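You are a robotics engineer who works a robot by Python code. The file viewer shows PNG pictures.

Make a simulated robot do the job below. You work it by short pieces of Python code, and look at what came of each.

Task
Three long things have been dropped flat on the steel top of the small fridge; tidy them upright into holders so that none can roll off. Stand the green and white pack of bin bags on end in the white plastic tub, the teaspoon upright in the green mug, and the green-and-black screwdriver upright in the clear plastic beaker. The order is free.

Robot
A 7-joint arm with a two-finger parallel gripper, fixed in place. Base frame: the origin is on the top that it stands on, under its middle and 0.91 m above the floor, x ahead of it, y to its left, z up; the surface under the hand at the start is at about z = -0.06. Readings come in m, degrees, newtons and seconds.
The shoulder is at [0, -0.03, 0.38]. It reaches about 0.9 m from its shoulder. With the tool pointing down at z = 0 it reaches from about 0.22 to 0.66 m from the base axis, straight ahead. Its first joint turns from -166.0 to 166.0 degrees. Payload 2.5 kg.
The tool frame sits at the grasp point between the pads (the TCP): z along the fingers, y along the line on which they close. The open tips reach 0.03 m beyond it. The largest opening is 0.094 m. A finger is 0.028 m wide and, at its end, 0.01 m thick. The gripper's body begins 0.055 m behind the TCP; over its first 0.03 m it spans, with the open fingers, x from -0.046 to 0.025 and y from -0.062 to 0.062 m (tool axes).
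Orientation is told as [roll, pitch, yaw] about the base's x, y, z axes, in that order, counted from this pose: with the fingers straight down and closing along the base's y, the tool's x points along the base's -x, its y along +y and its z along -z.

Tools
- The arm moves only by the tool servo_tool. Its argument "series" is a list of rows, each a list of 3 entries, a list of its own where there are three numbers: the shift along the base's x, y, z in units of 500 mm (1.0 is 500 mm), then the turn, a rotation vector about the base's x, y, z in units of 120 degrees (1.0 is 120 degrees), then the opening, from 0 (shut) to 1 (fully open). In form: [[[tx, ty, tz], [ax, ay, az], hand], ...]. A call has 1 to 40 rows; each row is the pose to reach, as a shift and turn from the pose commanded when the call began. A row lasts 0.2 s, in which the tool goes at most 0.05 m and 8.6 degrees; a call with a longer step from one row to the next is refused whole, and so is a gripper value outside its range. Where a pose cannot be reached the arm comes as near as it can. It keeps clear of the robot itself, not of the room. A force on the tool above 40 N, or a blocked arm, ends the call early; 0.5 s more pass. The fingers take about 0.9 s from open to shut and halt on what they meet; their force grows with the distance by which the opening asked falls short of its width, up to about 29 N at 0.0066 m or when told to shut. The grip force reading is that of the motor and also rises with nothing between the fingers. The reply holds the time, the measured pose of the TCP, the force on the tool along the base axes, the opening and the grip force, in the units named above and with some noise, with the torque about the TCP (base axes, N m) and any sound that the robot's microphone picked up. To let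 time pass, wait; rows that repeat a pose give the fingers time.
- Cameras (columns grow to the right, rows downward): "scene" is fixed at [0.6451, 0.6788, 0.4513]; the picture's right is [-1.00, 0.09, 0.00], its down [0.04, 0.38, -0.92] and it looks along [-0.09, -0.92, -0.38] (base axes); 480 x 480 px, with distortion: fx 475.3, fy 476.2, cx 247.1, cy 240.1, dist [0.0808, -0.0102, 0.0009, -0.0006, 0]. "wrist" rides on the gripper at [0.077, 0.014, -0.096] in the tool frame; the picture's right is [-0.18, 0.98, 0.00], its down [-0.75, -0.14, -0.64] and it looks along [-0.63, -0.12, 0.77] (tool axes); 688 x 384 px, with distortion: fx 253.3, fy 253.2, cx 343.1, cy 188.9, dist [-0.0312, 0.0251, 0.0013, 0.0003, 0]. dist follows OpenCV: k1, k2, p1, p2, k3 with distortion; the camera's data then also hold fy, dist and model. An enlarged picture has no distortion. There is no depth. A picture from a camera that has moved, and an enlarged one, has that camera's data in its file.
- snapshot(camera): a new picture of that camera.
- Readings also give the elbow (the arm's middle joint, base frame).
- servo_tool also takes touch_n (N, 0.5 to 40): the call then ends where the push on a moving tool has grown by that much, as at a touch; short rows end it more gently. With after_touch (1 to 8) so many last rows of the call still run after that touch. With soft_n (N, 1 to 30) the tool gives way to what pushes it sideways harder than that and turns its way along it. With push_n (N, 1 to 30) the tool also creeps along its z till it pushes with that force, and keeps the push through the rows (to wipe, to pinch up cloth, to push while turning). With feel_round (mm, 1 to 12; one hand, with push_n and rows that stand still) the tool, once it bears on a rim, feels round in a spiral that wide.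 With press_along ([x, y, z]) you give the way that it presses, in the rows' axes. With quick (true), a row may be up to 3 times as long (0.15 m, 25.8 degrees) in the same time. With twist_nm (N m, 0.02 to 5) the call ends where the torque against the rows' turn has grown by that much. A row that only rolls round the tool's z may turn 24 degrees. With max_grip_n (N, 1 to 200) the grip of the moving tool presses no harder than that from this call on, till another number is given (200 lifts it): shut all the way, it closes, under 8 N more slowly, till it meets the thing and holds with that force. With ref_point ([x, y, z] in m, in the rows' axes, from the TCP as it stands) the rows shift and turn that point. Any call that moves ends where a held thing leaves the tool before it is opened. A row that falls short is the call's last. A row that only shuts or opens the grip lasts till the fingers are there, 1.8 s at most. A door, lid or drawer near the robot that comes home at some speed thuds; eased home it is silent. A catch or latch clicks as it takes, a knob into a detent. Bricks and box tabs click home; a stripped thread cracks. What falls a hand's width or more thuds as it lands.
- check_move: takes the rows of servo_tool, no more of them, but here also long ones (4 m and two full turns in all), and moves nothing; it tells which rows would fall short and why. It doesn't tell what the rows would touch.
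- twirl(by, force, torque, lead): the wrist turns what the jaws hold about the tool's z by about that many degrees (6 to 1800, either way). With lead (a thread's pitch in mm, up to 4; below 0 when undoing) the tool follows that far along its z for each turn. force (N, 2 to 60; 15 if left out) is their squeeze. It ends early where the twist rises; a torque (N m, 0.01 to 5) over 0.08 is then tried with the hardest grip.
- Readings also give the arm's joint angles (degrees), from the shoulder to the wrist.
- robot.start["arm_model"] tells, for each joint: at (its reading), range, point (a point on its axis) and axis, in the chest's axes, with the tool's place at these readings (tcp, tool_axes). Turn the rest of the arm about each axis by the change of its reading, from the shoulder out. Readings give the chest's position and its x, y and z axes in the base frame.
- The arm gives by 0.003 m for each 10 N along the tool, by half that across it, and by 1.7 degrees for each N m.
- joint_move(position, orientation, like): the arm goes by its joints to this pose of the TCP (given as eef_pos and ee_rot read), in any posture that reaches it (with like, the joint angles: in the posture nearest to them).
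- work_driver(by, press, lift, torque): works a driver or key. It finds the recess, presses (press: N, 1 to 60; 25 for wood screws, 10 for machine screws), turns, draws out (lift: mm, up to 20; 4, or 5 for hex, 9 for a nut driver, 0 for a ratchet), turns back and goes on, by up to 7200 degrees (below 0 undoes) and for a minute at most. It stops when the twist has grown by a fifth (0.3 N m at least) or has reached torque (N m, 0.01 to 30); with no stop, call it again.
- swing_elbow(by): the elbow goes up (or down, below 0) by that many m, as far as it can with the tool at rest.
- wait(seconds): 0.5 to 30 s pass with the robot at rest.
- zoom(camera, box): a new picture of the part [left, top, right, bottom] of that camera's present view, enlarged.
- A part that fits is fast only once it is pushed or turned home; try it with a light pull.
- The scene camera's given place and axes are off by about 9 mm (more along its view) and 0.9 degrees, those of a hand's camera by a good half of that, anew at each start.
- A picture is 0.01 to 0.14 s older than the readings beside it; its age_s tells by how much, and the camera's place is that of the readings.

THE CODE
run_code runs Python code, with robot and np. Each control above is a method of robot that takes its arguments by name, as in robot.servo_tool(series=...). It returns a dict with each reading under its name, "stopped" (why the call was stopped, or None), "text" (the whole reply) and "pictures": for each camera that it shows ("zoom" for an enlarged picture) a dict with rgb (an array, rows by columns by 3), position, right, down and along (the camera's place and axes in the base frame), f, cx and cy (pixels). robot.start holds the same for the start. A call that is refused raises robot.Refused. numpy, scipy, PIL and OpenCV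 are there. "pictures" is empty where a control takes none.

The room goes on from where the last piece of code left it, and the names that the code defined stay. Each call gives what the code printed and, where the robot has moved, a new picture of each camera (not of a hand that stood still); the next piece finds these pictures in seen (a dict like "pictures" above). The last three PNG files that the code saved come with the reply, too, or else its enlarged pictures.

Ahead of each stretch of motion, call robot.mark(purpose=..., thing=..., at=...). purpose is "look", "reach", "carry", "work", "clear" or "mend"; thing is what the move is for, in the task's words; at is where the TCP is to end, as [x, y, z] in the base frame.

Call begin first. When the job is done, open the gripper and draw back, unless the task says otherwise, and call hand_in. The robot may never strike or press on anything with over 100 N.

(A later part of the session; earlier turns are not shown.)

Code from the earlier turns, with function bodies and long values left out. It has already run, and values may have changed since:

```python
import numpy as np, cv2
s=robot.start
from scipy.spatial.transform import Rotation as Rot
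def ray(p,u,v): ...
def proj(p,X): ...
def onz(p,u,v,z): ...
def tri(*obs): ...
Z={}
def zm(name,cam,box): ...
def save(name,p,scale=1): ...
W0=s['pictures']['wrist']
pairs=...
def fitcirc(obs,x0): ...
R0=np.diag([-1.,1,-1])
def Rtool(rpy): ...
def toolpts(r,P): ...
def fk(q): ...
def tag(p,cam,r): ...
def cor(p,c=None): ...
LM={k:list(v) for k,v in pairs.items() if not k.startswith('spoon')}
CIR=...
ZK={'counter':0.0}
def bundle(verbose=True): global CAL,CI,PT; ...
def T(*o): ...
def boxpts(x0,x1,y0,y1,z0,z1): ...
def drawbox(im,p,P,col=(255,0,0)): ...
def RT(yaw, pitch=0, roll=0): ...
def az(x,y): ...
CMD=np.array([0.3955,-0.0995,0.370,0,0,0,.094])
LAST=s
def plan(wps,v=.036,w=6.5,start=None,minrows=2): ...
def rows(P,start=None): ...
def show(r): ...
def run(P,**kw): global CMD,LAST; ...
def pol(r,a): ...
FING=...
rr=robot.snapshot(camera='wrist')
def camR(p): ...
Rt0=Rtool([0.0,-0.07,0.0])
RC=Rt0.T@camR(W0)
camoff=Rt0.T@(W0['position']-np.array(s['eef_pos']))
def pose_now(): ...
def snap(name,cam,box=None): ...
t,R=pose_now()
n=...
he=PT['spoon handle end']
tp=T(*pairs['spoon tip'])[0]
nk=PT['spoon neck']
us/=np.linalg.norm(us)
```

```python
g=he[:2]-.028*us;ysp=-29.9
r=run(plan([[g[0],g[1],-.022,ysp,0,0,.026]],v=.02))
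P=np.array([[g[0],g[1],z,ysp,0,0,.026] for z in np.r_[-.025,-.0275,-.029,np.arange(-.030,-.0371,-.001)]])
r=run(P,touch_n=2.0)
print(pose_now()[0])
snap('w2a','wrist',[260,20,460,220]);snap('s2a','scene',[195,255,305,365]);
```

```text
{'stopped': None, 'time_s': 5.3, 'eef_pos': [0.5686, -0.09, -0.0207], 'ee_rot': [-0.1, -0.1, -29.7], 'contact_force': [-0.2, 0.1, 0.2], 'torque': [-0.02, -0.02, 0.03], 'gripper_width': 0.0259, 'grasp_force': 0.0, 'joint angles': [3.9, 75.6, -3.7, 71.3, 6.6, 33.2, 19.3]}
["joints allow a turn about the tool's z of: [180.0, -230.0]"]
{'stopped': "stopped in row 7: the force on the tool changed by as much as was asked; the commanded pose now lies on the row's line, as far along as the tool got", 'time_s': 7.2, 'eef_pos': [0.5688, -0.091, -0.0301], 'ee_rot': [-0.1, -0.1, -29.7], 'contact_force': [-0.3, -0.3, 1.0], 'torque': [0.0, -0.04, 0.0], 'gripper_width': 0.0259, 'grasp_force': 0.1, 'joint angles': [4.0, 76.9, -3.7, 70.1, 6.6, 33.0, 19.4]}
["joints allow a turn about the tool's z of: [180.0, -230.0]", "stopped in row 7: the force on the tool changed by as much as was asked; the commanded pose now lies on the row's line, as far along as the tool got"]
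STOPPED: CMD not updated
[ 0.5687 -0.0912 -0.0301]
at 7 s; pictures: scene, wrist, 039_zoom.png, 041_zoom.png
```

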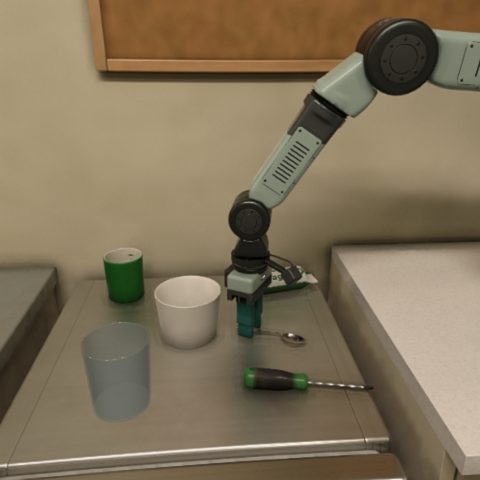

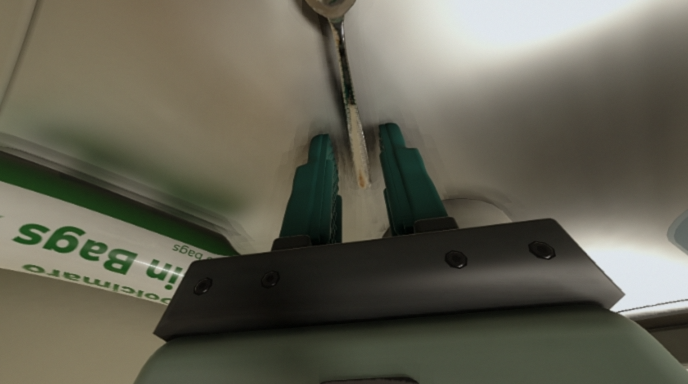

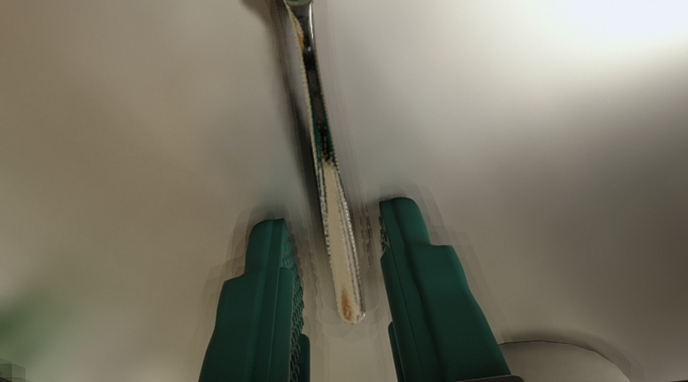

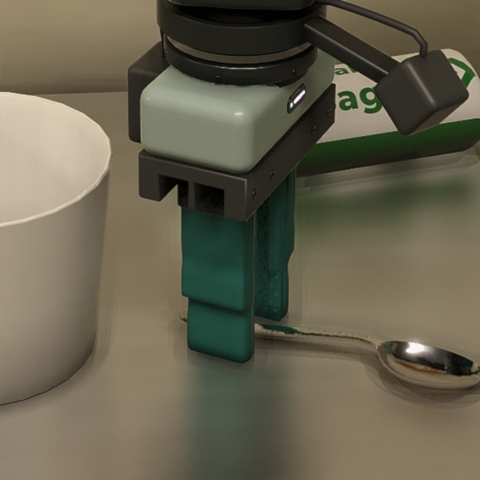

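```python
CMD=np.array([g[0],g[1],-.0302,ysp,0,0,.026])
r=run(np.array([[g[0],g[1],-.0300,ysp,0,0,0.]]),max_grip_n=18)
r=robot.wait(seconds=.5) if r['grasp_force']<8 else r
show(r)
snap('w3a','wrist',[260,20,460,220]);snap('s3a','scene',[215,280,315,380])
if 0.003<r['gripper_width']<.014:
    robot.mark(purpose='carry',thing='teaspoon',at=[0.798,-0.242,0.06])
    r=run(plan([[g[0]-.003,g[1]+.001,.02,ysp,0,0,0],[g[0]-.003,g[1]-.012,.08,-25,0,0,0]],v=.025))
    snap('w3b','wrist',[260,0,460,220]);snap('s3b','scene',[215,205,315,305])
```

```text
{'stopped': None, 'time_s': 8.6, 'eef_pos': [0.5688, -0.091, -0.0301], 'ee_rot': [-0.1, -0.1, -29.7], 'contact_force': [0.2, -0.1, 0.1], 'torque': [0.0, -0.01, 0.01], 'gripper_width': 0.0084, 'grasp_force': 19.1, 'joint angles': [4.0, 76.9, -3.7, 70.2, 6.6, 33.0, 19.4]}
["joints allow a turn about the tool's z of: [180.0, -230.0]"]
{'stopped': None, 'time_s': 8.6, 'eef_pos': [0.5688, -0.091, -0.0301], 'ee_rot': [-0.1, -0.1, -29.7], 'contact_force': [0.2, -0.1, 0.1], 'torque': [0.0, -0.01, 0.01], 'gripper_width': 0.0084, 'grasp_force': 19.1, 'joint angles': [4.0, 76.9, -3.7, 70.2, 6.6, 33.0, 19.4]}
["joints allow a turn about the tool's z of: [180.0, -230.0]"]
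{'stopped': None, 'time_s': 10.4, 'eef_pos': [0.566, -0.1034, 0.0796], 'ee_rot': [-0.1, 0.1, -25.1], 'contact_force': [-0.7, 0.6, -0.8], 'torque': [0.0, -0.02, 0.0], 'gripper_width': 0.0084, 'grasp_force': 19.3, 'joint angles': [5.3, 62.5, -3.3, 79.4, 4.5, 38.4, 14.7]}
["joints allow a turn about the tool's z of: [190.0, -230.0]"]
at 10 s; pictures: scene, wrist, 047_zoom.png, 050_zoom.png, 052_zoom.png
```

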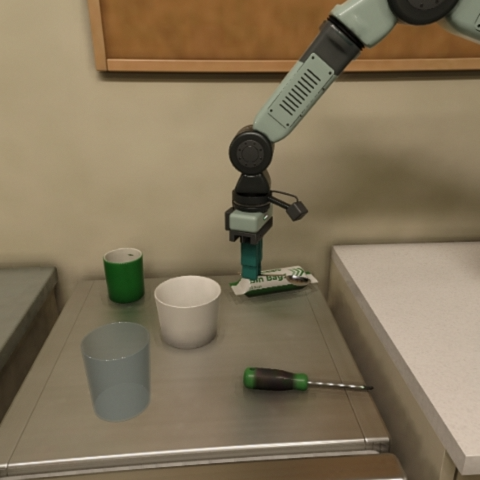

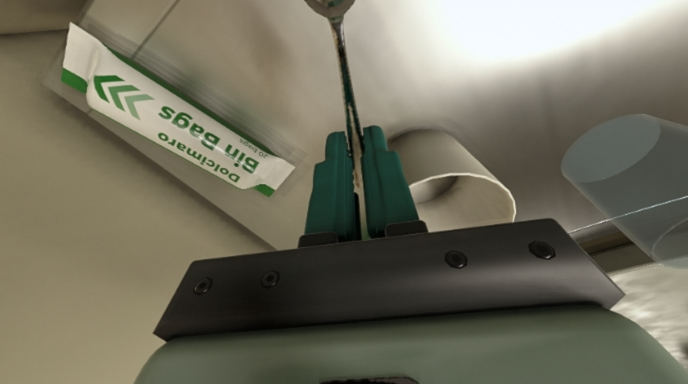

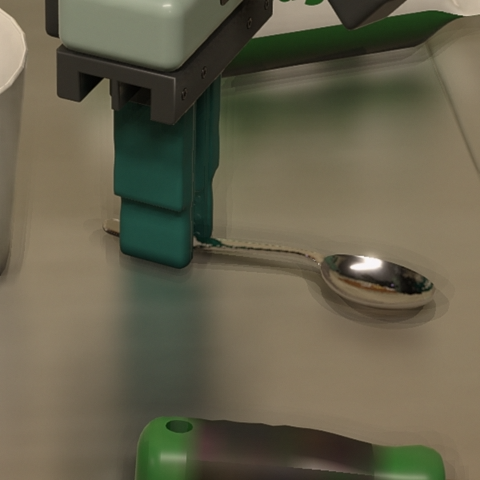

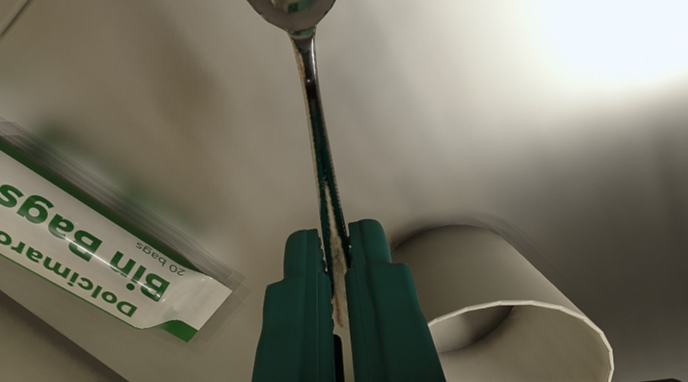

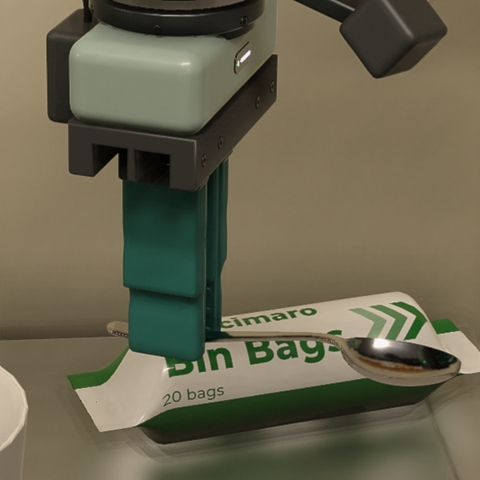

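```python
ZK['spoon handle end']=-.0583
FING+=[('s3a',188,268,(.0135,.0142,.03)),('s3a',120,252,(-.0135,.0142,.03)),('s3b',199,362,(.0135,.0142,.03)),('s3b',129,350,(-.0135,.0142,.03))]
bundle()
def intool(n,u,v,y=0.):
    p=cor(Z[n]);o,d=ray(p,u,v);o=p['Rt'].T@(o-p['pt']);d=p['Rt'].T@d
    return o+d*(y-o[1])/d[1]
for nm,uv in(('tip',(461,365)),('neck',(347,343)),('end',(107,327))): print(nm,intool('s3b',*uv))
print('neck wrist',intool('w3b',302,32))
p=snap('smug','scene',[85,235,165,315])
im=p['rgb'].copy();c=CI['mug'];a=np.linspace(0,2*np.pi,40)
for z in(c[2],-.06):
    for u,v in proj(cor(p),np.c_[c[0]+c[3]*np.cos(a),c[1]+c[3]*np.sin(a),np.full(40,z)]): cv2.circle(im,(int(round(u)),int(round(v))),1,(255,0,0),-1)
save('a',im,2)
```

```text
scene [-0.0006  0.002  -0.0068] [-0.2146  0.2673  0.3315] wrist [-0.0014 -0.0086 -0.0002] [-0.0391  0.88    0.149 ] rms 0.4552040047295939 max 2.514360631082603
bag far-x +y corner [ 0.5884 -0.1919 -0.0389] [0.0008 0.0009 0.0016]
bag far-x -y corner [ 0.601  -0.2419 -0.0372] [0.0003 0.0002 0.0002]
bag near +y corner [ 0.4041 -0.2359 -0.0386] [0.0001 0.0003 0.0002]
bag near -y corner [ 0.4161 -0.2859 -0.0363] [0.0008 0.0008 0.0004]
sd tip [ 0.3904  0.089  -0.0571] [0.0001 0.0001]
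sd shaft start [ 0.4925  0.0778 -0.0511] [0.0007 0.0007]
sd hole [ 0.5792  0.0631 -0.0301] [0.0001 0.0001]
spoon handle end [ 0.5929 -0.1042 -0.059 ] [0.0004 0.0008 0.0008]
counter [ 0.3481 -0.3459 -0.0002] [0.0002 0.0002]
spoon neck [ 0.5132 -0.0584 -0.0493] [0.0002 0.0006 0.0006]
tub [ 0.6825 -0.0941  0.0286  0.0601]
mug [ 0.8203 -0.2482  0.035   0.0392]
beaker [0.7791 0.0835 0.0491 0.0475]
beakerbase [ 0.7792  0.0815 -0.0617  0.0418]
tip [0.1104 0.     0.0204]
neck [0.067 0.    0.019]
end [-0.0293  0.      0.0289]
neck wrist [0.0633 0.     0.0571]
at 10 s; pictures: a.png
```

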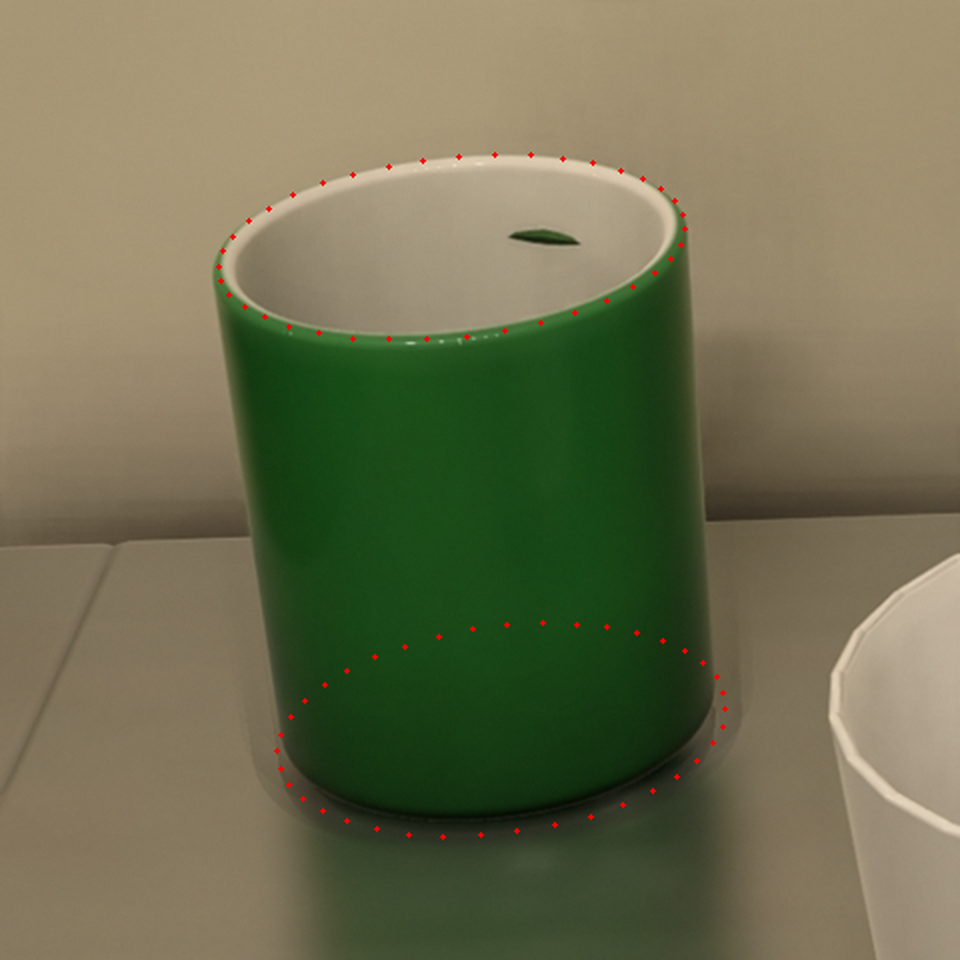

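```python
mg=np.array([.821,-.250]);am=az(*mg);rm=np.hypot(mg[0],mg[1]+.03)
def ps(r,a,z,th,op=0,roll=0): return [*pol(r,a),z,a,th,roll,op]
P2=plan([[*pol(.61,-13.5),.135,-15.5,14,0,0],ps(.70,am,.18,42),ps(.79,am,.185,72),ps(.824,am,.165,83)],v=.03,w=5.5)
print(len(P2),robot.check_move(series=rows(P2))['text'])
tipT=np.array([.1104,0,.0204])
for p in P2[::2]: print(p[:5],p[:3]+RT(*p[3:6])@tipT,p[:3]+RT(*p[3:6])@np.array([.105,.02,-.113]))
r=run(P2)
print(pose_now()[0])
snap('s4a','scene',[70,140,250,320]);snap('s4b','scene',[80,190,170,280]);
```

```text
19 every row is in reach
[  0.5672  -0.1079   0.0839 -24.228    0.7634] [ 0.4668 -0.0627  0.062 ] [ 0.4783 -0.0459  0.1954]
[  0.5781  -0.1453   0.1121 -18.4937   6.9825] [ 0.4766 -0.1114  0.0784] [ 0.4726 -0.0889  0.2115]
[  0.5998  -0.1785   0.1417 -15.3943  16.7594] [ 0.5036 -0.152   0.0903] [ 0.4768 -0.1239  0.2196]
[  0.6303  -0.1954   0.1635 -15.1259  27.2649] [ 0.5446 -0.1722  0.0948] [ 0.4954 -0.1382  0.2159]
[  0.6634  -0.207    0.1775 -15.011   37.7733] [ 0.5912 -0.1876  0.0938] [ 0.5215 -0.1482  0.2026]
[  0.6944  -0.2169   0.1818 -15.0009  48.2824] [ 0.6382 -0.2018  0.0858] [ 0.5506 -0.1577  0.1786]
[  0.7247  -0.2249   0.1839 -15.0009  58.7915] [ 0.6863 -0.2146  0.0789] [ 0.584  -0.1665  0.1527]
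[  0.7552  -0.2324   0.185  -15.0009  69.3006] [ 0.7359 -0.2272  0.0745] [ 0.6224 -0.1761  0.1267]
[  0.7846  -0.2403   0.1742 -15.0009  79.2467] [ 0.7841 -0.2401  0.062 ] [ 0.6637 -0.1871  0.0922]
[  0.7959  -0.2433   0.165  -15.0009  83.    ] [ 0.8025 -0.245   0.0529] [ 0.6804 -0.1916  0.0746]
{'stopped': 'stopped in row 4: the held thing left the tool; the commanded pose is now the measured one', 'time_s': 11.6, 'eef_pos': [0.5736, -0.1355, 0.104], 'ee_rot': [0.4, -5.1, -20.2], 'contact_force': [0.4, -0.5, -0.3], 'torque': [-0.02, -0.02, -0.02], 'gripper_width': 0.0002, 'grasp_force': 22.3, 'joint angles': [8.6, 59.1, -2.4, 81.9, 2.6, 33.9, 8.3]}
["joints allow a turn about the tool's z of: [200.0, -220.0]", 'heard: thud', 'stopped in row 4: the held thing left the tool; the commanded pose is now the measured one']
STOPPED: CMD not updated
[ 0.5747 -0.1352  0.102 ]
at 12 s; pictures: scene, wrist, 060_zoom.png, 062_zoom.png
```

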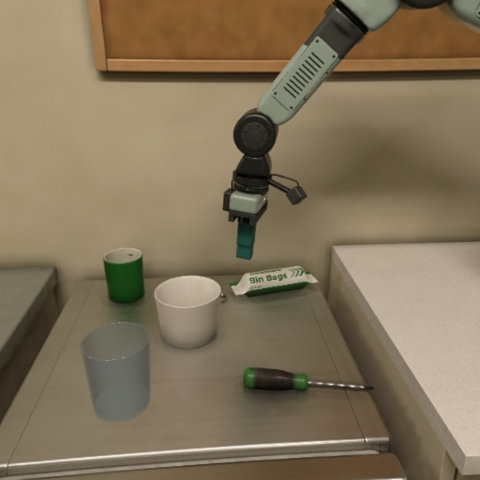

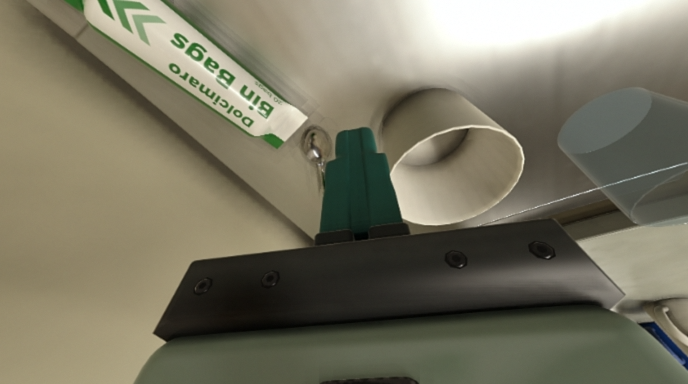

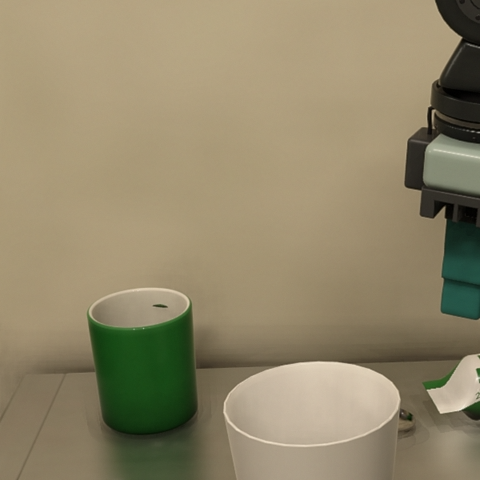

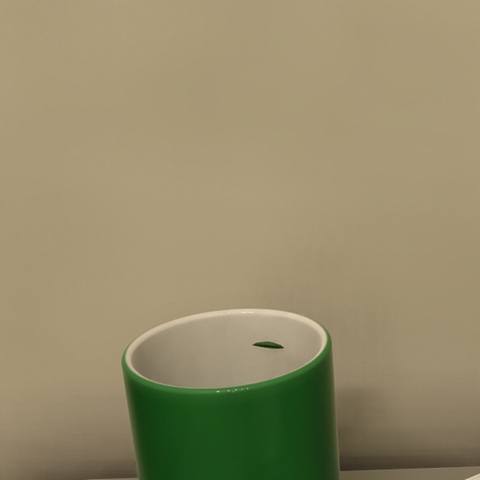

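```python
snap('W5','wrist');snap('S5','scene')
snap('w5a','wrist',[260,100,380,230]);snap('s5a','scene',[180,260,260,340]);snap('w5b','wrist',[40,0,400,200])
print(Z['W5']['pt'],Rot.from_matrix(Z['W5']['Rt']@R0.T).as_euler('xyz',degrees=True))
```

```text
[ 0.5747 -0.1352  0.102 ] [  0.2019  -5.0657 -20.1799]
at 12 s; pictures: 069_zoom.png, 071_zoom.png, 073_zoom.png
```

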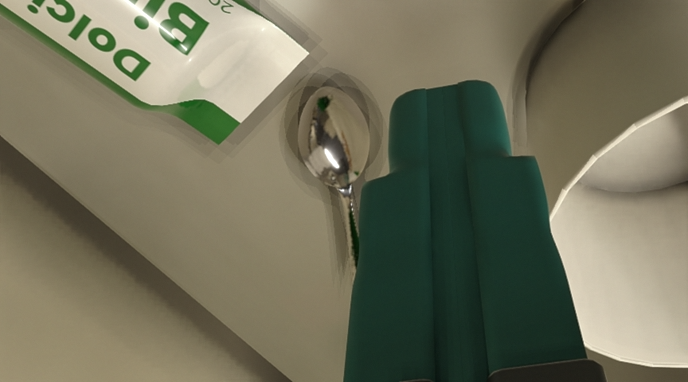

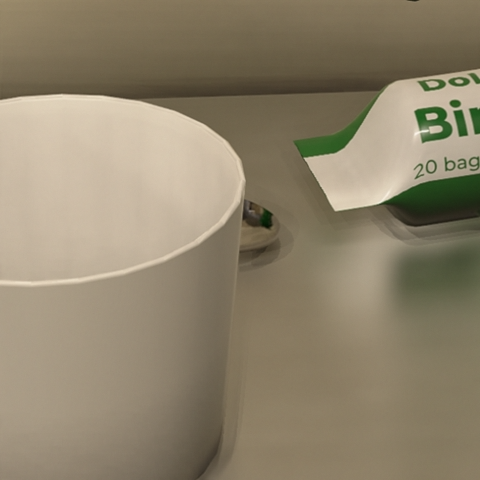

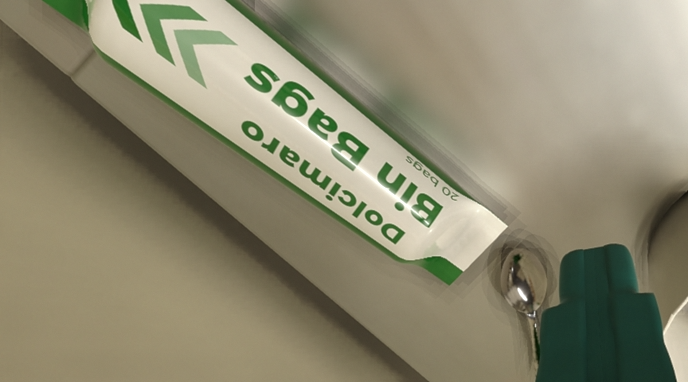

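```python
p=cor(Z['w5a'])
print('tip',T(('w5a',324,86),('s5a',279,228)))
for z in(-.059,-.054,-.049):
    print(z,[onz(p,u,v,z)[:2] for u,v in[(324,86),(345,187),(356,265)]])
print(proj(p,[PT['bag far-x +y corner'],PT['bag far-x -y corner']]),proj(cor(Z['s5a']),[PT['bag far-x +y corner'],PT['bag far-x -y corner']]))
print('back edge',[onz(p,u,v,-.06) for u,v in[(0,137),(290,381)]])
snap('w5c','wrist',[290,115,350,205]);
```

```text
tip (array([ 0.6074, -0.1982, -0.0487]), [0.0007340700978846861, 0.0007340700978847219])
-0.059 [array([ 0.6112, -0.202 ]), array([ 0.656, -0.223]), array([ 0.6975, -0.245 ])]
-0.054 [array([ 0.609, -0.2  ]), array([ 0.6529, -0.2205]), array([ 0.6936, -0.2422])]
-0.049 [array([ 0.6067, -0.198 ]), array([ 0.6498, -0.2181]), array([ 0.6896, -0.2393])]
[[305.1673  52.7513]
 [216.7138 145.1896]] [[335.9986 211.1274]
 [292.0626 141.6726]]
back edge [array([ 0.5626, -0.3273, -0.06  ]), array([ 0.7543, -0.3275, -0.06  ])]
at 12 s; pictures: 075_zoom.png
```

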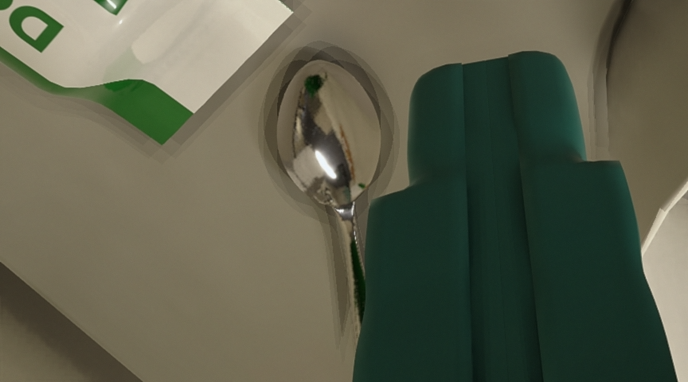

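```python
def ypr(R):
    M=R@R0.T  # = Rz(yaw) Ry(-pitch) Rz(-roll)
    ax=M[:,1];yaw=np.degrees(np.arctan2(-ax[0],ax[1]))
    N=Rot.from_euler('z',-yaw,degrees=True).as_matrix()@M
    return yaw,-np.degrees(np.arctan2(N[0,2],N[0,0]))
RCMD=None
def sync(op):
    global CMD,RCMD
    t,R=pose_now();y,pch=ypr(R);CMD=np.array([*t,y,pch,0,op]);RCMD=R;print('sync',CMD)
def rows(P,start=None):
    c=CMD if start is None else start;Rc=RCMD if (RCMD is not None and start is None) else RT(*c[3:6])
    return [[((p[:3]-c[:3])/.5).tolist(),(Rot.from_matrix(RT(*p[3:6])@Rc.T).as_rotvec(degrees=True)/120).tolist(),float(np.clip(p[6]/.094,0,1))] for p in P]
def run(P,**kw):
    global CMD,LAST,RCMD
    P=np.array(P,float)
    r=robot.servo_tool(series=rows(P),**kw);LAST=r;show(r)
    if r['stopped'] is None: CMD=P[-1].copy();RCMD=None
    else: sync(P[-1][6])
    return r
def at(Pw,Pt,yaw,pitch,op,roll=0):
    # state that puts the tool point Pt at the world point Pw
    return [*(np.array(Pw)-RT(yaw,pitch,roll)@np.array(Pt)),yaw,pitch,roll,op]
sync(0.)
ys=-26.;u2=np.array([np.cos(np.radians(ys)),np.sin(np.radians(ys))]);nk2=np.array([.650,-.218])
c=nk2+.009*u2
goal=at([*c,-.0597],[.014,0,.03],ys,11,.03);pre=at([*(c-.004*u2),-.012],[.014,0,.03],ys,11,.034)
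print(goal,pre)
P=plan([[.635,-.2,.075,-25,9,0,.03],pre],v=.028)
print(robot.check_move(series=rows(np.vstack([P,goal])))['text'])
robot.mark(purpose='mend',thing='teaspoon',at=[float(x) for x in goal[:3]])
r=run(P)
snap('W6','wrist');snap('w6a','wrist',[260,0,460,200]);snap('s6a','scene',[150,215,270,335]);
```

```text
sync [  0.5747  -0.1352   0.102  -20.1621   5.0658   0.       0.    ]
[np.float64(0.6652961361003041), np.float64(-0.22546042405525704), np.float64(-0.02757985856129845), -26.0, 11, 0, 0.03] [np.float64(0.6617009599151075), np.float64(-0.22370693946810072), np.float64(0.020120141438701552), -26.0, 11, 0, 0.034]
every row is in reach
{'stopped': None, 'time_s': 13.7, 'eef_pos': [0.6626, -0.2221, 0.0201], 'ee_rot': [-0.1, -10.6, -25.9], 'contact_force': [0.5, 0.4, 0.2], 'torque': [-0.01, 0.0, 0.03], 'gripper_width': 0.0335, 'grasp_force': 0.0, 'joint angles': [14.0, 83.9, -4.5, 42.0, 3.3, 43.8, 9.7]}
["joints allow a turn about the tool's z of: [180.0, -200.0]"]
at 14 s; pictures: scene, wrist, 082_zoom.png, 084_zoom.png
```

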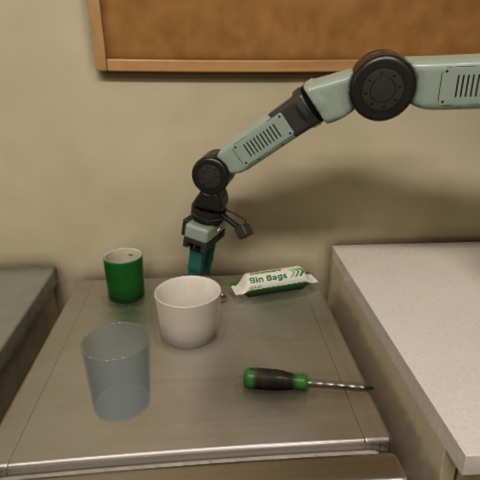

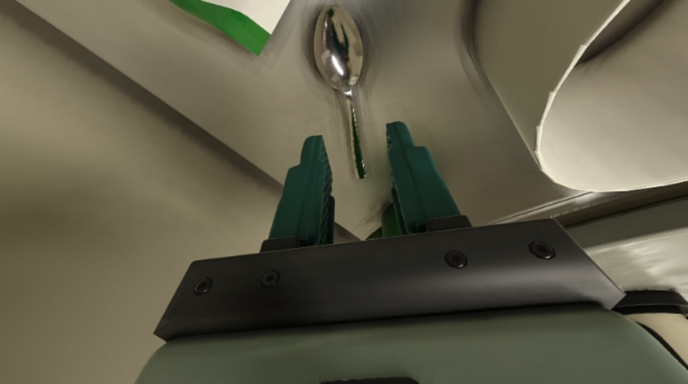

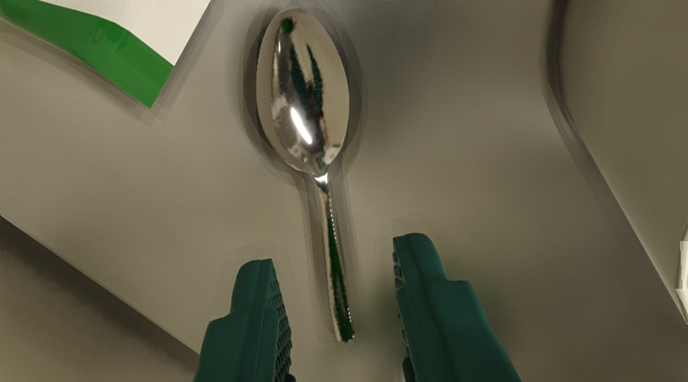

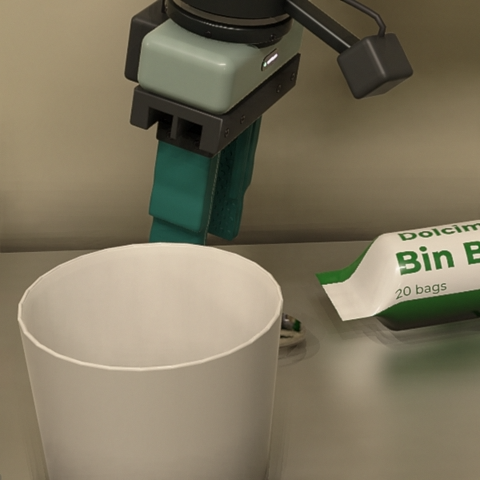

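```python
p=cor(Z['w6a'])
print('tip',T(('w6a',293,8),('s5a',279,228),('w5a',324,86)))
print('neck',T(('w6a',320,176),('w5a',345,187)))
tip2=onz(p,293,8,-.0487);nk2=onz(p,320,176,-.048);he2=onz(p,347,342,-.058)
print(tip2,nk2,he2,np.linalg.norm(tip2-he2),np.degrees(np.arctan2(*(he2-tip2)[1::-1])),np.degrees(np.arctan2(*(he2-nk2)[1::-1])))
print(proj(p,[PT['bag far-x -y corner']]))
snap('w6b','wrist',[310,70,390,190]);
# spoon side profile from the clearest earlier view
save('a',Z['s1b']['rgb'][300:440,160:480],3)
```

```text
tip (array([ 0.6083, -0.1984, -0.0487]), [0.001785958044871315, 0.0005614895978502298, 0.0015614621162423111])
neck (array([ 0.6568, -0.2232, -0.0598]), [0.0002760123805865555, 0.00027601238058635655])
[ 0.6101 -0.1984 -0.0487] [ 0.6516 -0.2197 -0.048 ] [ 0.7346 -0.2628 -0.058 ] 0.1404761033352232 -27.3419478050862 -27.401450614156367
[[146.9763 103.7954]]
at 14 s; pictures: a.png
```

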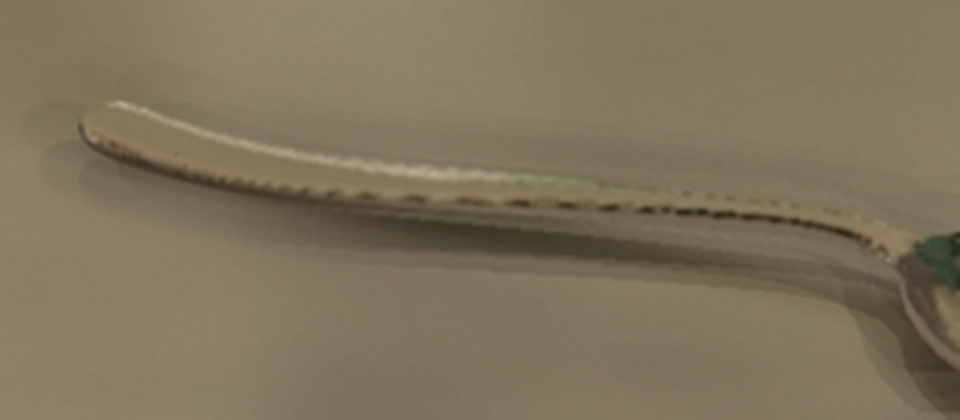

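```python
ys=-27.4;u2=np.array([np.cos(np.radians(ys)),np.sin(np.radians(ys))]);c=np.array([.6507,-.2193])+.009*u2
G=lambda z,op: at([*c,z],[.014,0,.03],ys,11,op)
r=run(plan([G(-.054,.024)],v=.02))
r=run([G(z,.024) for z in(-.0565,-.058,-.059,-.0596)],touch_n=2.0)
q=CMD.copy();q[6]=0
r=run([q],max_grip_n=10)
print(pose_now()[0],G(-.06,0))
snap('w7a','wrist',[260,0,460,220]);snap('s7a','scene',[150,215,270,335]);
```

```text
{'stopped': None, 'time_s': 15.2, 'eef_pos': [0.6661, -0.2253, -0.0206], 'ee_rot': [0.0, -10.9, -27.2], 'contact_force': [-0.5, -0.2, 0.6], 'torque': [-0.01, 0.02, -0.01], 'gripper_width': 0.0247, 'grasp_force': 0.0, 'joint angles': [14.4, 92.6, -5.0, 30.4, 3.4, 46.4, 11.4]}
["joints allow a turn about the tool's z of: [170.0, -190.0]"]
{'stopped': None, 'time_s': 16.3, 'eef_pos': [0.6674, -0.2257, -0.025], 'ee_rot': [0.0, -10.9, -27.2], 'contact_force': [-0.8, -0.1, -0.4], 'torque': [0.02, 0.0, -0.01], 'gripper_width': 0.0247, 'grasp_force': 0.0, 'joint angles': [14.6, 94.5, -5.0, 27.2, 3.4, 47.7, 11.4]}
["joints allow a turn about the tool's z of: [170.0, -190.0]"]
{'stopped': None, 'time_s': 18.0, 'eef_pos': [0.6662, -0.2273, -0.026], 'ee_rot': [0.0, -10.9, -27.2], 'contact_force': [0.2, 0.3, 0.7], 'torque': [0.01, 0.02, -0.01], 'gripper_width': 0.0049, 'grasp_force': 27.5, 'joint angles': [14.6, 94.6, -5.0, 27.2, 3.4, 47.6, 11.4]}
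['mean force: [-0.25, -0.07, 0.14]', "joints allow a turn about the tool's z of: [170.0, -190.0]"]
[ 0.6663 -0.2271 -0.0259] [np.float64(0.6658092956377574), np.float64(-0.2271319149646897), np.float64(-0.027879858561298446), -27.4, 11, 0, 0]
at 18 s; pictures: scene, wrist, 093_zoom.png, 095_zoom.png
```

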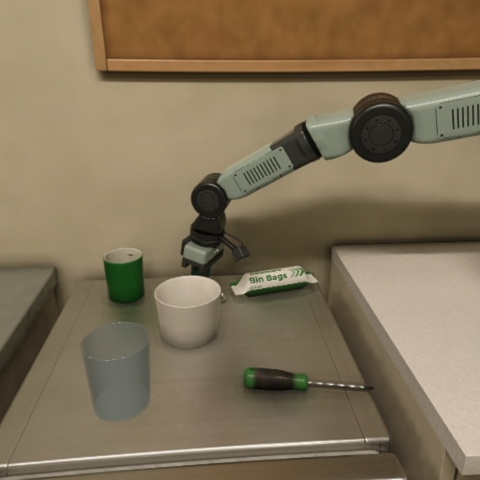

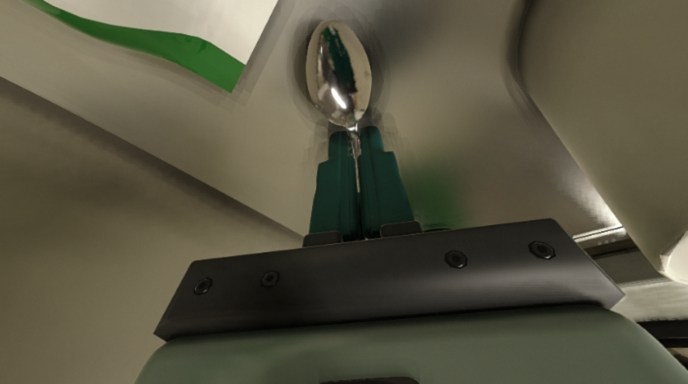

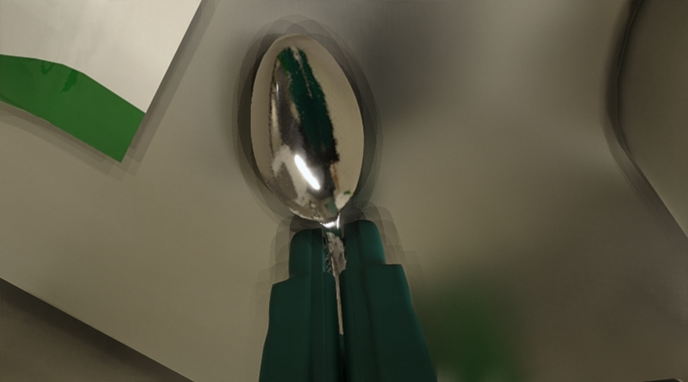

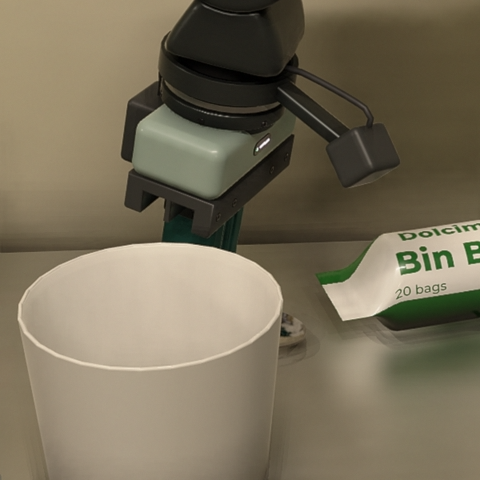

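```python
def C(x,y,z,yaw,op=0): return at([x,y,z],[.014,0,.03],yaw,11,op)
P=plan([C(.657,-.221,-.043,-27.5),C(.643,-.205,-.03,-31),C(.60,-.165,-.028,-34),C(.53,-.108,-.035,-20),C(.483,-.078,-.045,-7),C(.475,-.075,-.0545,-5.4)],v=.016,w=3)
for p in P[::2]:
    R=RT(*p[3:6]);u=np.array([np.cos(np.radians(p[3])),np.sin(np.radians(p[3]))]);cc=p[:3]+R@np.array([.014,0,.03])
    print(cc,'tip',cc[:2]-.056*u,'end-tub',round(np.linalg.norm(cc[:2]+.085*u-CI['tub'][:2]),3))
robot.mark(purpose='mend',thing='teaspoon',at=[float(x) for x in C(.475,-.075,-.058,-5.4)[:3]])
print(len(P));r=run(P)
print(pose_now()[0],CMD)
snap('w8a','wrist',[260,0,460,220]);snap('s8a','scene',[245,270,345,370]);
```

```text
[ 0.6586 -0.2233 -0.056 ] tip [ 0.6089 -0.1976] end-tub 0.176
[ 0.6508 -0.2136 -0.034 ] tip [ 0.6019 -0.1863] end-tub 0.166
[ 0.6292 -0.1913 -0.0288] tip [ 0.5819 -0.1612] end-tub 0.144
[ 0.6057 -0.17   -0.028 ] tip [ 0.5592 -0.1387] end-tub 0.123
[ 0.5818 -0.1491 -0.0287] tip [ 0.5345 -0.1191] end-tub 0.105
[ 0.5577 -0.1291 -0.0312] tip [ 0.5079 -0.1035] end-tub 0.089
[ 0.5351 -0.1117 -0.0343] tip [ 0.4829 -0.0914] end-tub 0.084
[ 0.5126 -0.0957 -0.0373] tip [ 0.4586 -0.0809] end-tub 0.091
[ 0.4924 -0.0827 -0.0415] tip [ 0.4371 -0.0736] end-tub 0.106
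[ 0.4766 -0.0755 -0.0522] tip [ 0.4209 -0.07  ] end-tub 0.122
20
{'stopped': None, 'time_s': 22.6, 'eef_pos': [0.4833, -0.0752, -0.022], 'ee_rot': [0.0, -11.3, -5.1], 'contact_force': [0.4, -1.6, -0.7], 'torque': [0.0, 0.03, 0.02], 'gripper_width': 0.0058, 'grasp_force': 10.5, 'joint angles': [5.3, 66.5, -0.1, 103.1, -5.5, -0.7, 5.4]}
["joints allow a turn about the tool's z of: [270.0, -270.0]"]
[ 0.4834 -0.075  -0.0228] [ 0.483  -0.0758 -0.0224 -5.4    11.      0.      0.    ]
at 23 s; pictures: scene, wrist, 100_zoom.png, 102_zoom.png
```

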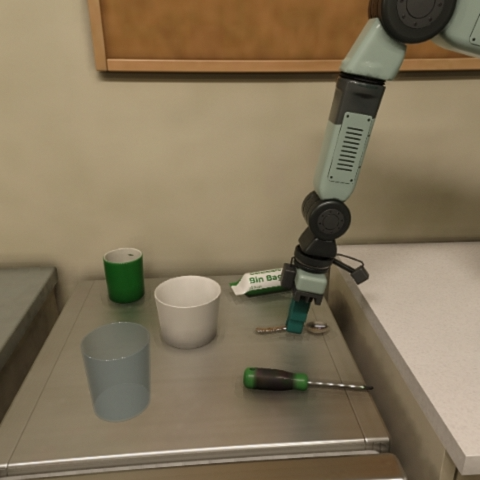

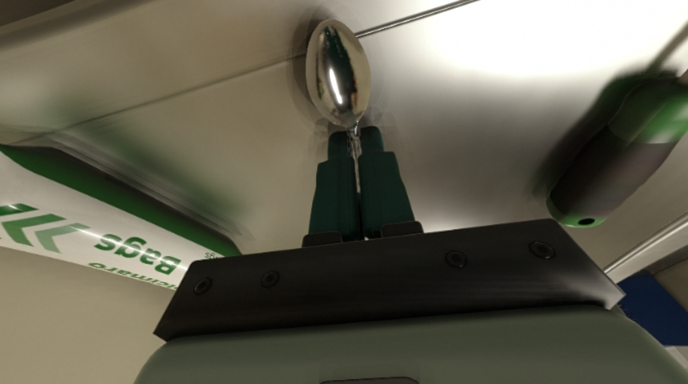

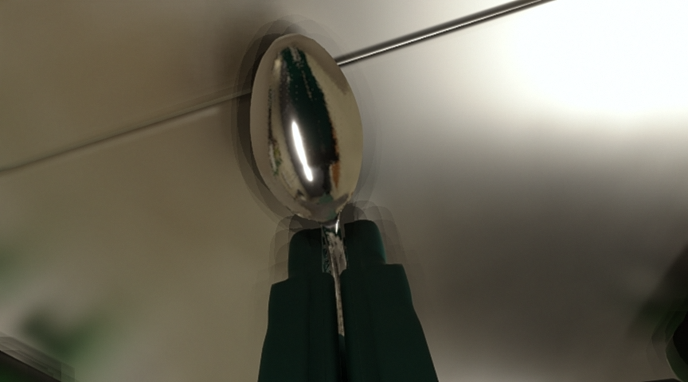

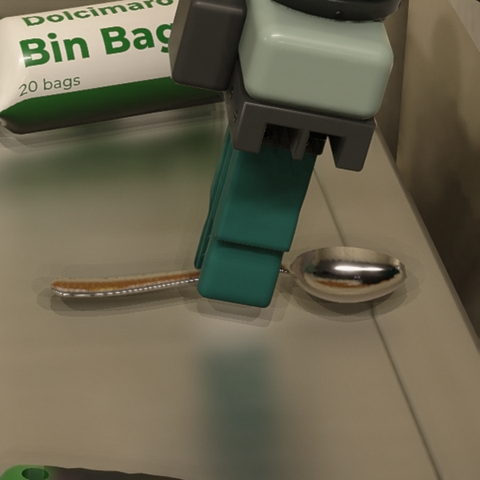

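```python
r=run([C(.475,-.075,-.0562,-5.4),C(.475,-.075,-.0572,-5.4),C(.475,-.075,-.0576,-5.4)],touch_n=2.5)
q=CMD.copy();q[6]=.024
r=run([q])
ys=-5.4;u3=np.array([np.cos(np.radians(ys)),np.sin(np.radians(ys))])
he3=np.array([.475,-.075])+.0845*u3;fc=he3-.045*u3
F=lambda z,op: at([*fc,z],[-.014,0,.03],ys,-15,op)
mid=at([*(fc-.02*u3),-.051],[0,0,.03],ys,-2,.024)
P=plan([mid,F(-.055,.024)],v=.015,w=5)
for p in P: R=RT(*p[3:6]);print((p[:3]+R@np.array([.014,0,.03]))[2],(p[:3]+R@np.array([-.014,0,.03]))[2])
robot.mark(purpose='mend',thing='teaspoon',at=[float(x) for x in F(-.0597,0)[:3]])
r=run(P)
print(pose_now()[0],CMD)
snap('w9a','wrist',[260,0,460,220]);snap('s9a','scene',[245,280,335,370]);
```

```text
{'stopped': None, 'time_s': 23.4, 'eef_pos': [0.4841, -0.0749, -0.0248], 'ee_rot': [0.0, -11.2, -5.1], 'contact_force': [-0.2, -0.7, -0.2], 'torque': [-0.01, -0.02, -0.02], 'gripper_width': 0.0058, 'grasp_force': 9.8, 'joint angles': [5.3, 66.9, -0.1, 102.7, -5.6, -0.8, 5.4]}
["joints allow a turn about the tool's z of: [270.0, -270.0]"]
{'stopped': None, 'time_s': 24.2, 'eef_pos': [0.4841, -0.0749, -0.0248], 'ee_rot': [0.0, -11.2, -5.1], 'contact_force': [-0.4, 1.0, 0.5], 'torque': [0.02, 0.01, 0.0], 'gripper_width': 0.0234, 'grasp_force': 0.1, 'joint angles': [5.3, 67.0, -0.1, 102.7, -5.6, -0.8, 5.4]}
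['mean force: [-0.12, 0.17, -0.14]', "joints allow a turn about the tool's z of: [270.0, -270.0]"]
-0.05684637606831155 -0.05201850595028562
-0.054682901948298085 -0.05140877968311644
-0.052012806324621075 -0.051034758037499156
-0.05032259088839414 -0.05164723160406412
-0.04905785954207907 -0.05267623005963972
-0.04814068687035329 -0.053786815343664335
-0.047811883952759385 -0.05466074660324079
-0.047753066737129424 -0.055
{'stopped': None, 'time_s': 26.3, 'eef_pos': [0.5094, -0.0764, -0.0192], 'ee_rot': [0.2, 14.7, -5.1], 'contact_force': [-0.6, 0.1, 0.2], 'torque': [0.03, 0.01, -0.02], 'gripper_width': 0.0234, 'grasp_force': 0.0, 'joint angles': [7.4, 75.6, 3.4, 73.1, -4.8, 46.3, 2.8]}
["joints allow a turn about the tool's z of: [200.0, -210.0]"]
[ 0.5082 -0.0782 -0.0225] [  0.5086  -0.0782  -0.0224  -5.4    -15.       0.       0.024 ]
at 26 s; pictures: scene, wrist, 109_zoom.png, 111_zoom.png
```

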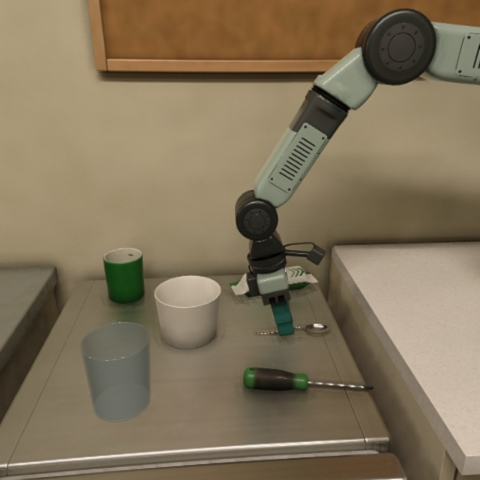

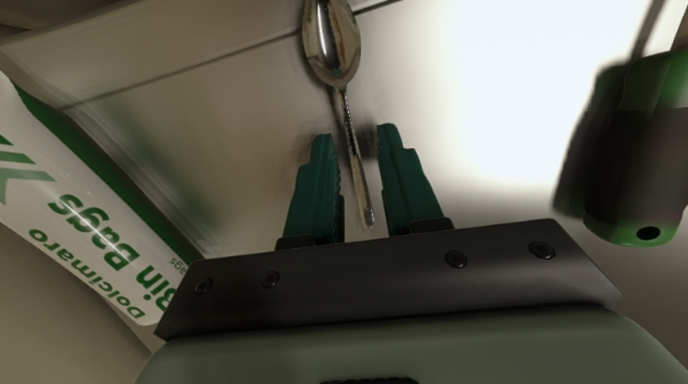

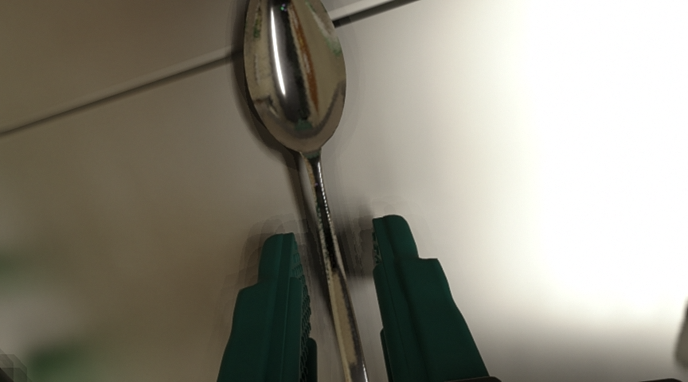

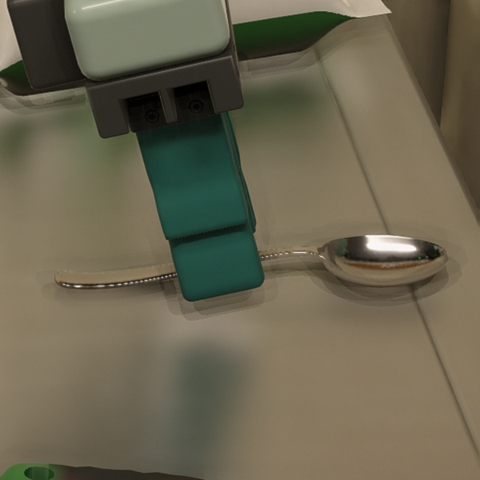

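```python
r=run([F(z,.024) for z in(-.057,-.0585,-.0595,-.0603,-.0611,-.0619,-.0627)],touch_n=2.0)
q=CMD.copy();q[6]=0
if r['stopped'] is None: print('no touch')
r=run([q],max_grip_n=10)
t,R=pose_now();print(t,t+R@np.array([-.014,0,.03]))
snap('w10a','wrist',[260,0,460,240]);snap('s10a','scene',[245,285,335,375]);
```

```text
{'stopped': "stopped in row 7: the force on the tool changed by as much as was asked; the commanded pose now lies on the row's line, as far along as the tool got", 'time_s': 28.4, 'eef_pos': [0.5082, -0.0785, -0.0266], 'ee_rot': [0.1, 14.7, -5.1], 'contact_force': [0.4, -0.1, 1.0], 'torque': [-0.01, 0.01, -0.02], 'gripper_width': 0.0234, 'grasp_force': 0.1, 'joint angles': [7.4, 76.5, 3.3, 72.6, -4.8, 45.9, 2.8]}
["joints allow a turn about the tool's z of: [200.0, -210.0]", "stopped in row 7: the force on the tool changed by as much as was asked; the commanded pose now lies on the row's line, as far along as the tool got"]
sync [  0.5079  -0.0791  -0.0284  -5.3025 -14.8422   0.       0.024 ]
{'stopped': None, 'time_s': 29.2, 'eef_pos': [0.5089, -0.0786, -0.0266], 'ee_rot': [0.1, 14.7, -5.1], 'contact_force': [0.5, 0.6, 0.5], 'torque': [0.0, 0.01, 0.01], 'gripper_width': 0.0146, 'grasp_force': 0.0, 'joint angles': [7.4, 76.5, 3.3, 72.4, -4.8, 46.0, 2.7]}
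["joints allow a turn about the tool's z of: [200.0, -200.0]"]
[ 0.5087 -0.0799 -0.0281] [ 0.5146 -0.0805 -0.0607]
at 29 s; pictures: scene, wrist, 118_zoom.png, 120_zoom.png
```

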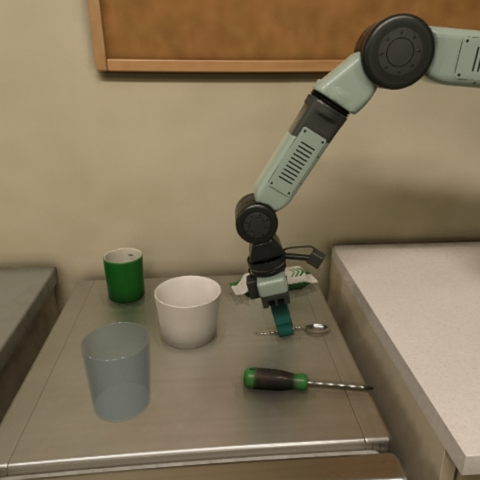

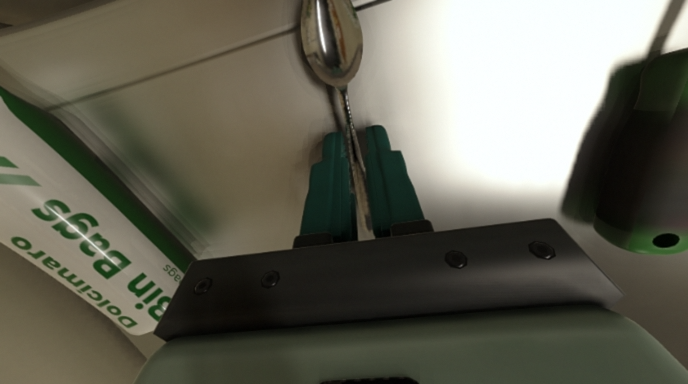

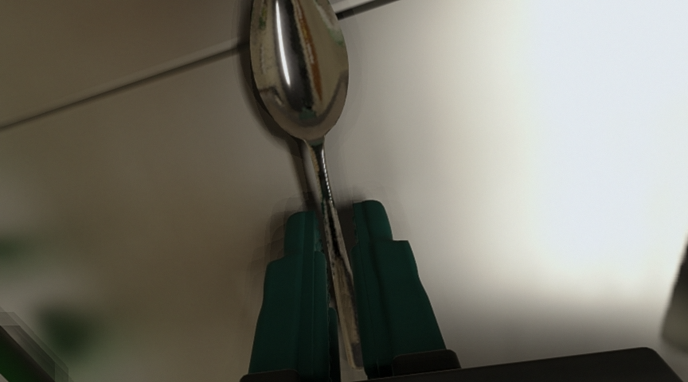

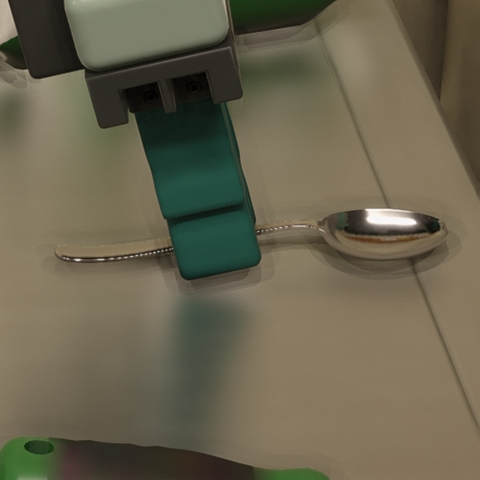

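```python
def grip(op,**kw):
    global LAST
    r=robot.servo_tool(series=[[[0,0,0],[0,0,0],op/.094]],**kw);LAST=r;CMD[6]=op;show(r);return r
r=grip(0.)
t,R=pose_now();print(t,t+R@np.array([-.014,0,.03]))
snap('w10a','wrist',[260,0,460,240]);snap('s10a','scene',[245,285,335,375]);
```

```text
{'stopped': None, 'time_s': 29.8, 'eef_pos': [0.5093, -0.0787, -0.0264], 'ee_rot': [0.0, 15.1, -5.1], 'contact_force': [-0.7, 0.1, 0.2], 'torque': [-0.04, 0.03, -0.03], 'gripper_width': 0.006, 'grasp_force': 21.2, 'joint angles': [7.4, 76.7, 3.3, 71.9, -4.8, 46.6, 2.7]}
['mean force: [0.09, 0.55, 0.61]', "joints allow a turn about the tool's z of: [200.0, -200.0]"]
[ 0.5096 -0.0787 -0.0286] [ 0.5153 -0.0793 -0.0612]
at 30 s; pictures: scene, wrist, 125_zoom.png, 127_zoom.png
```

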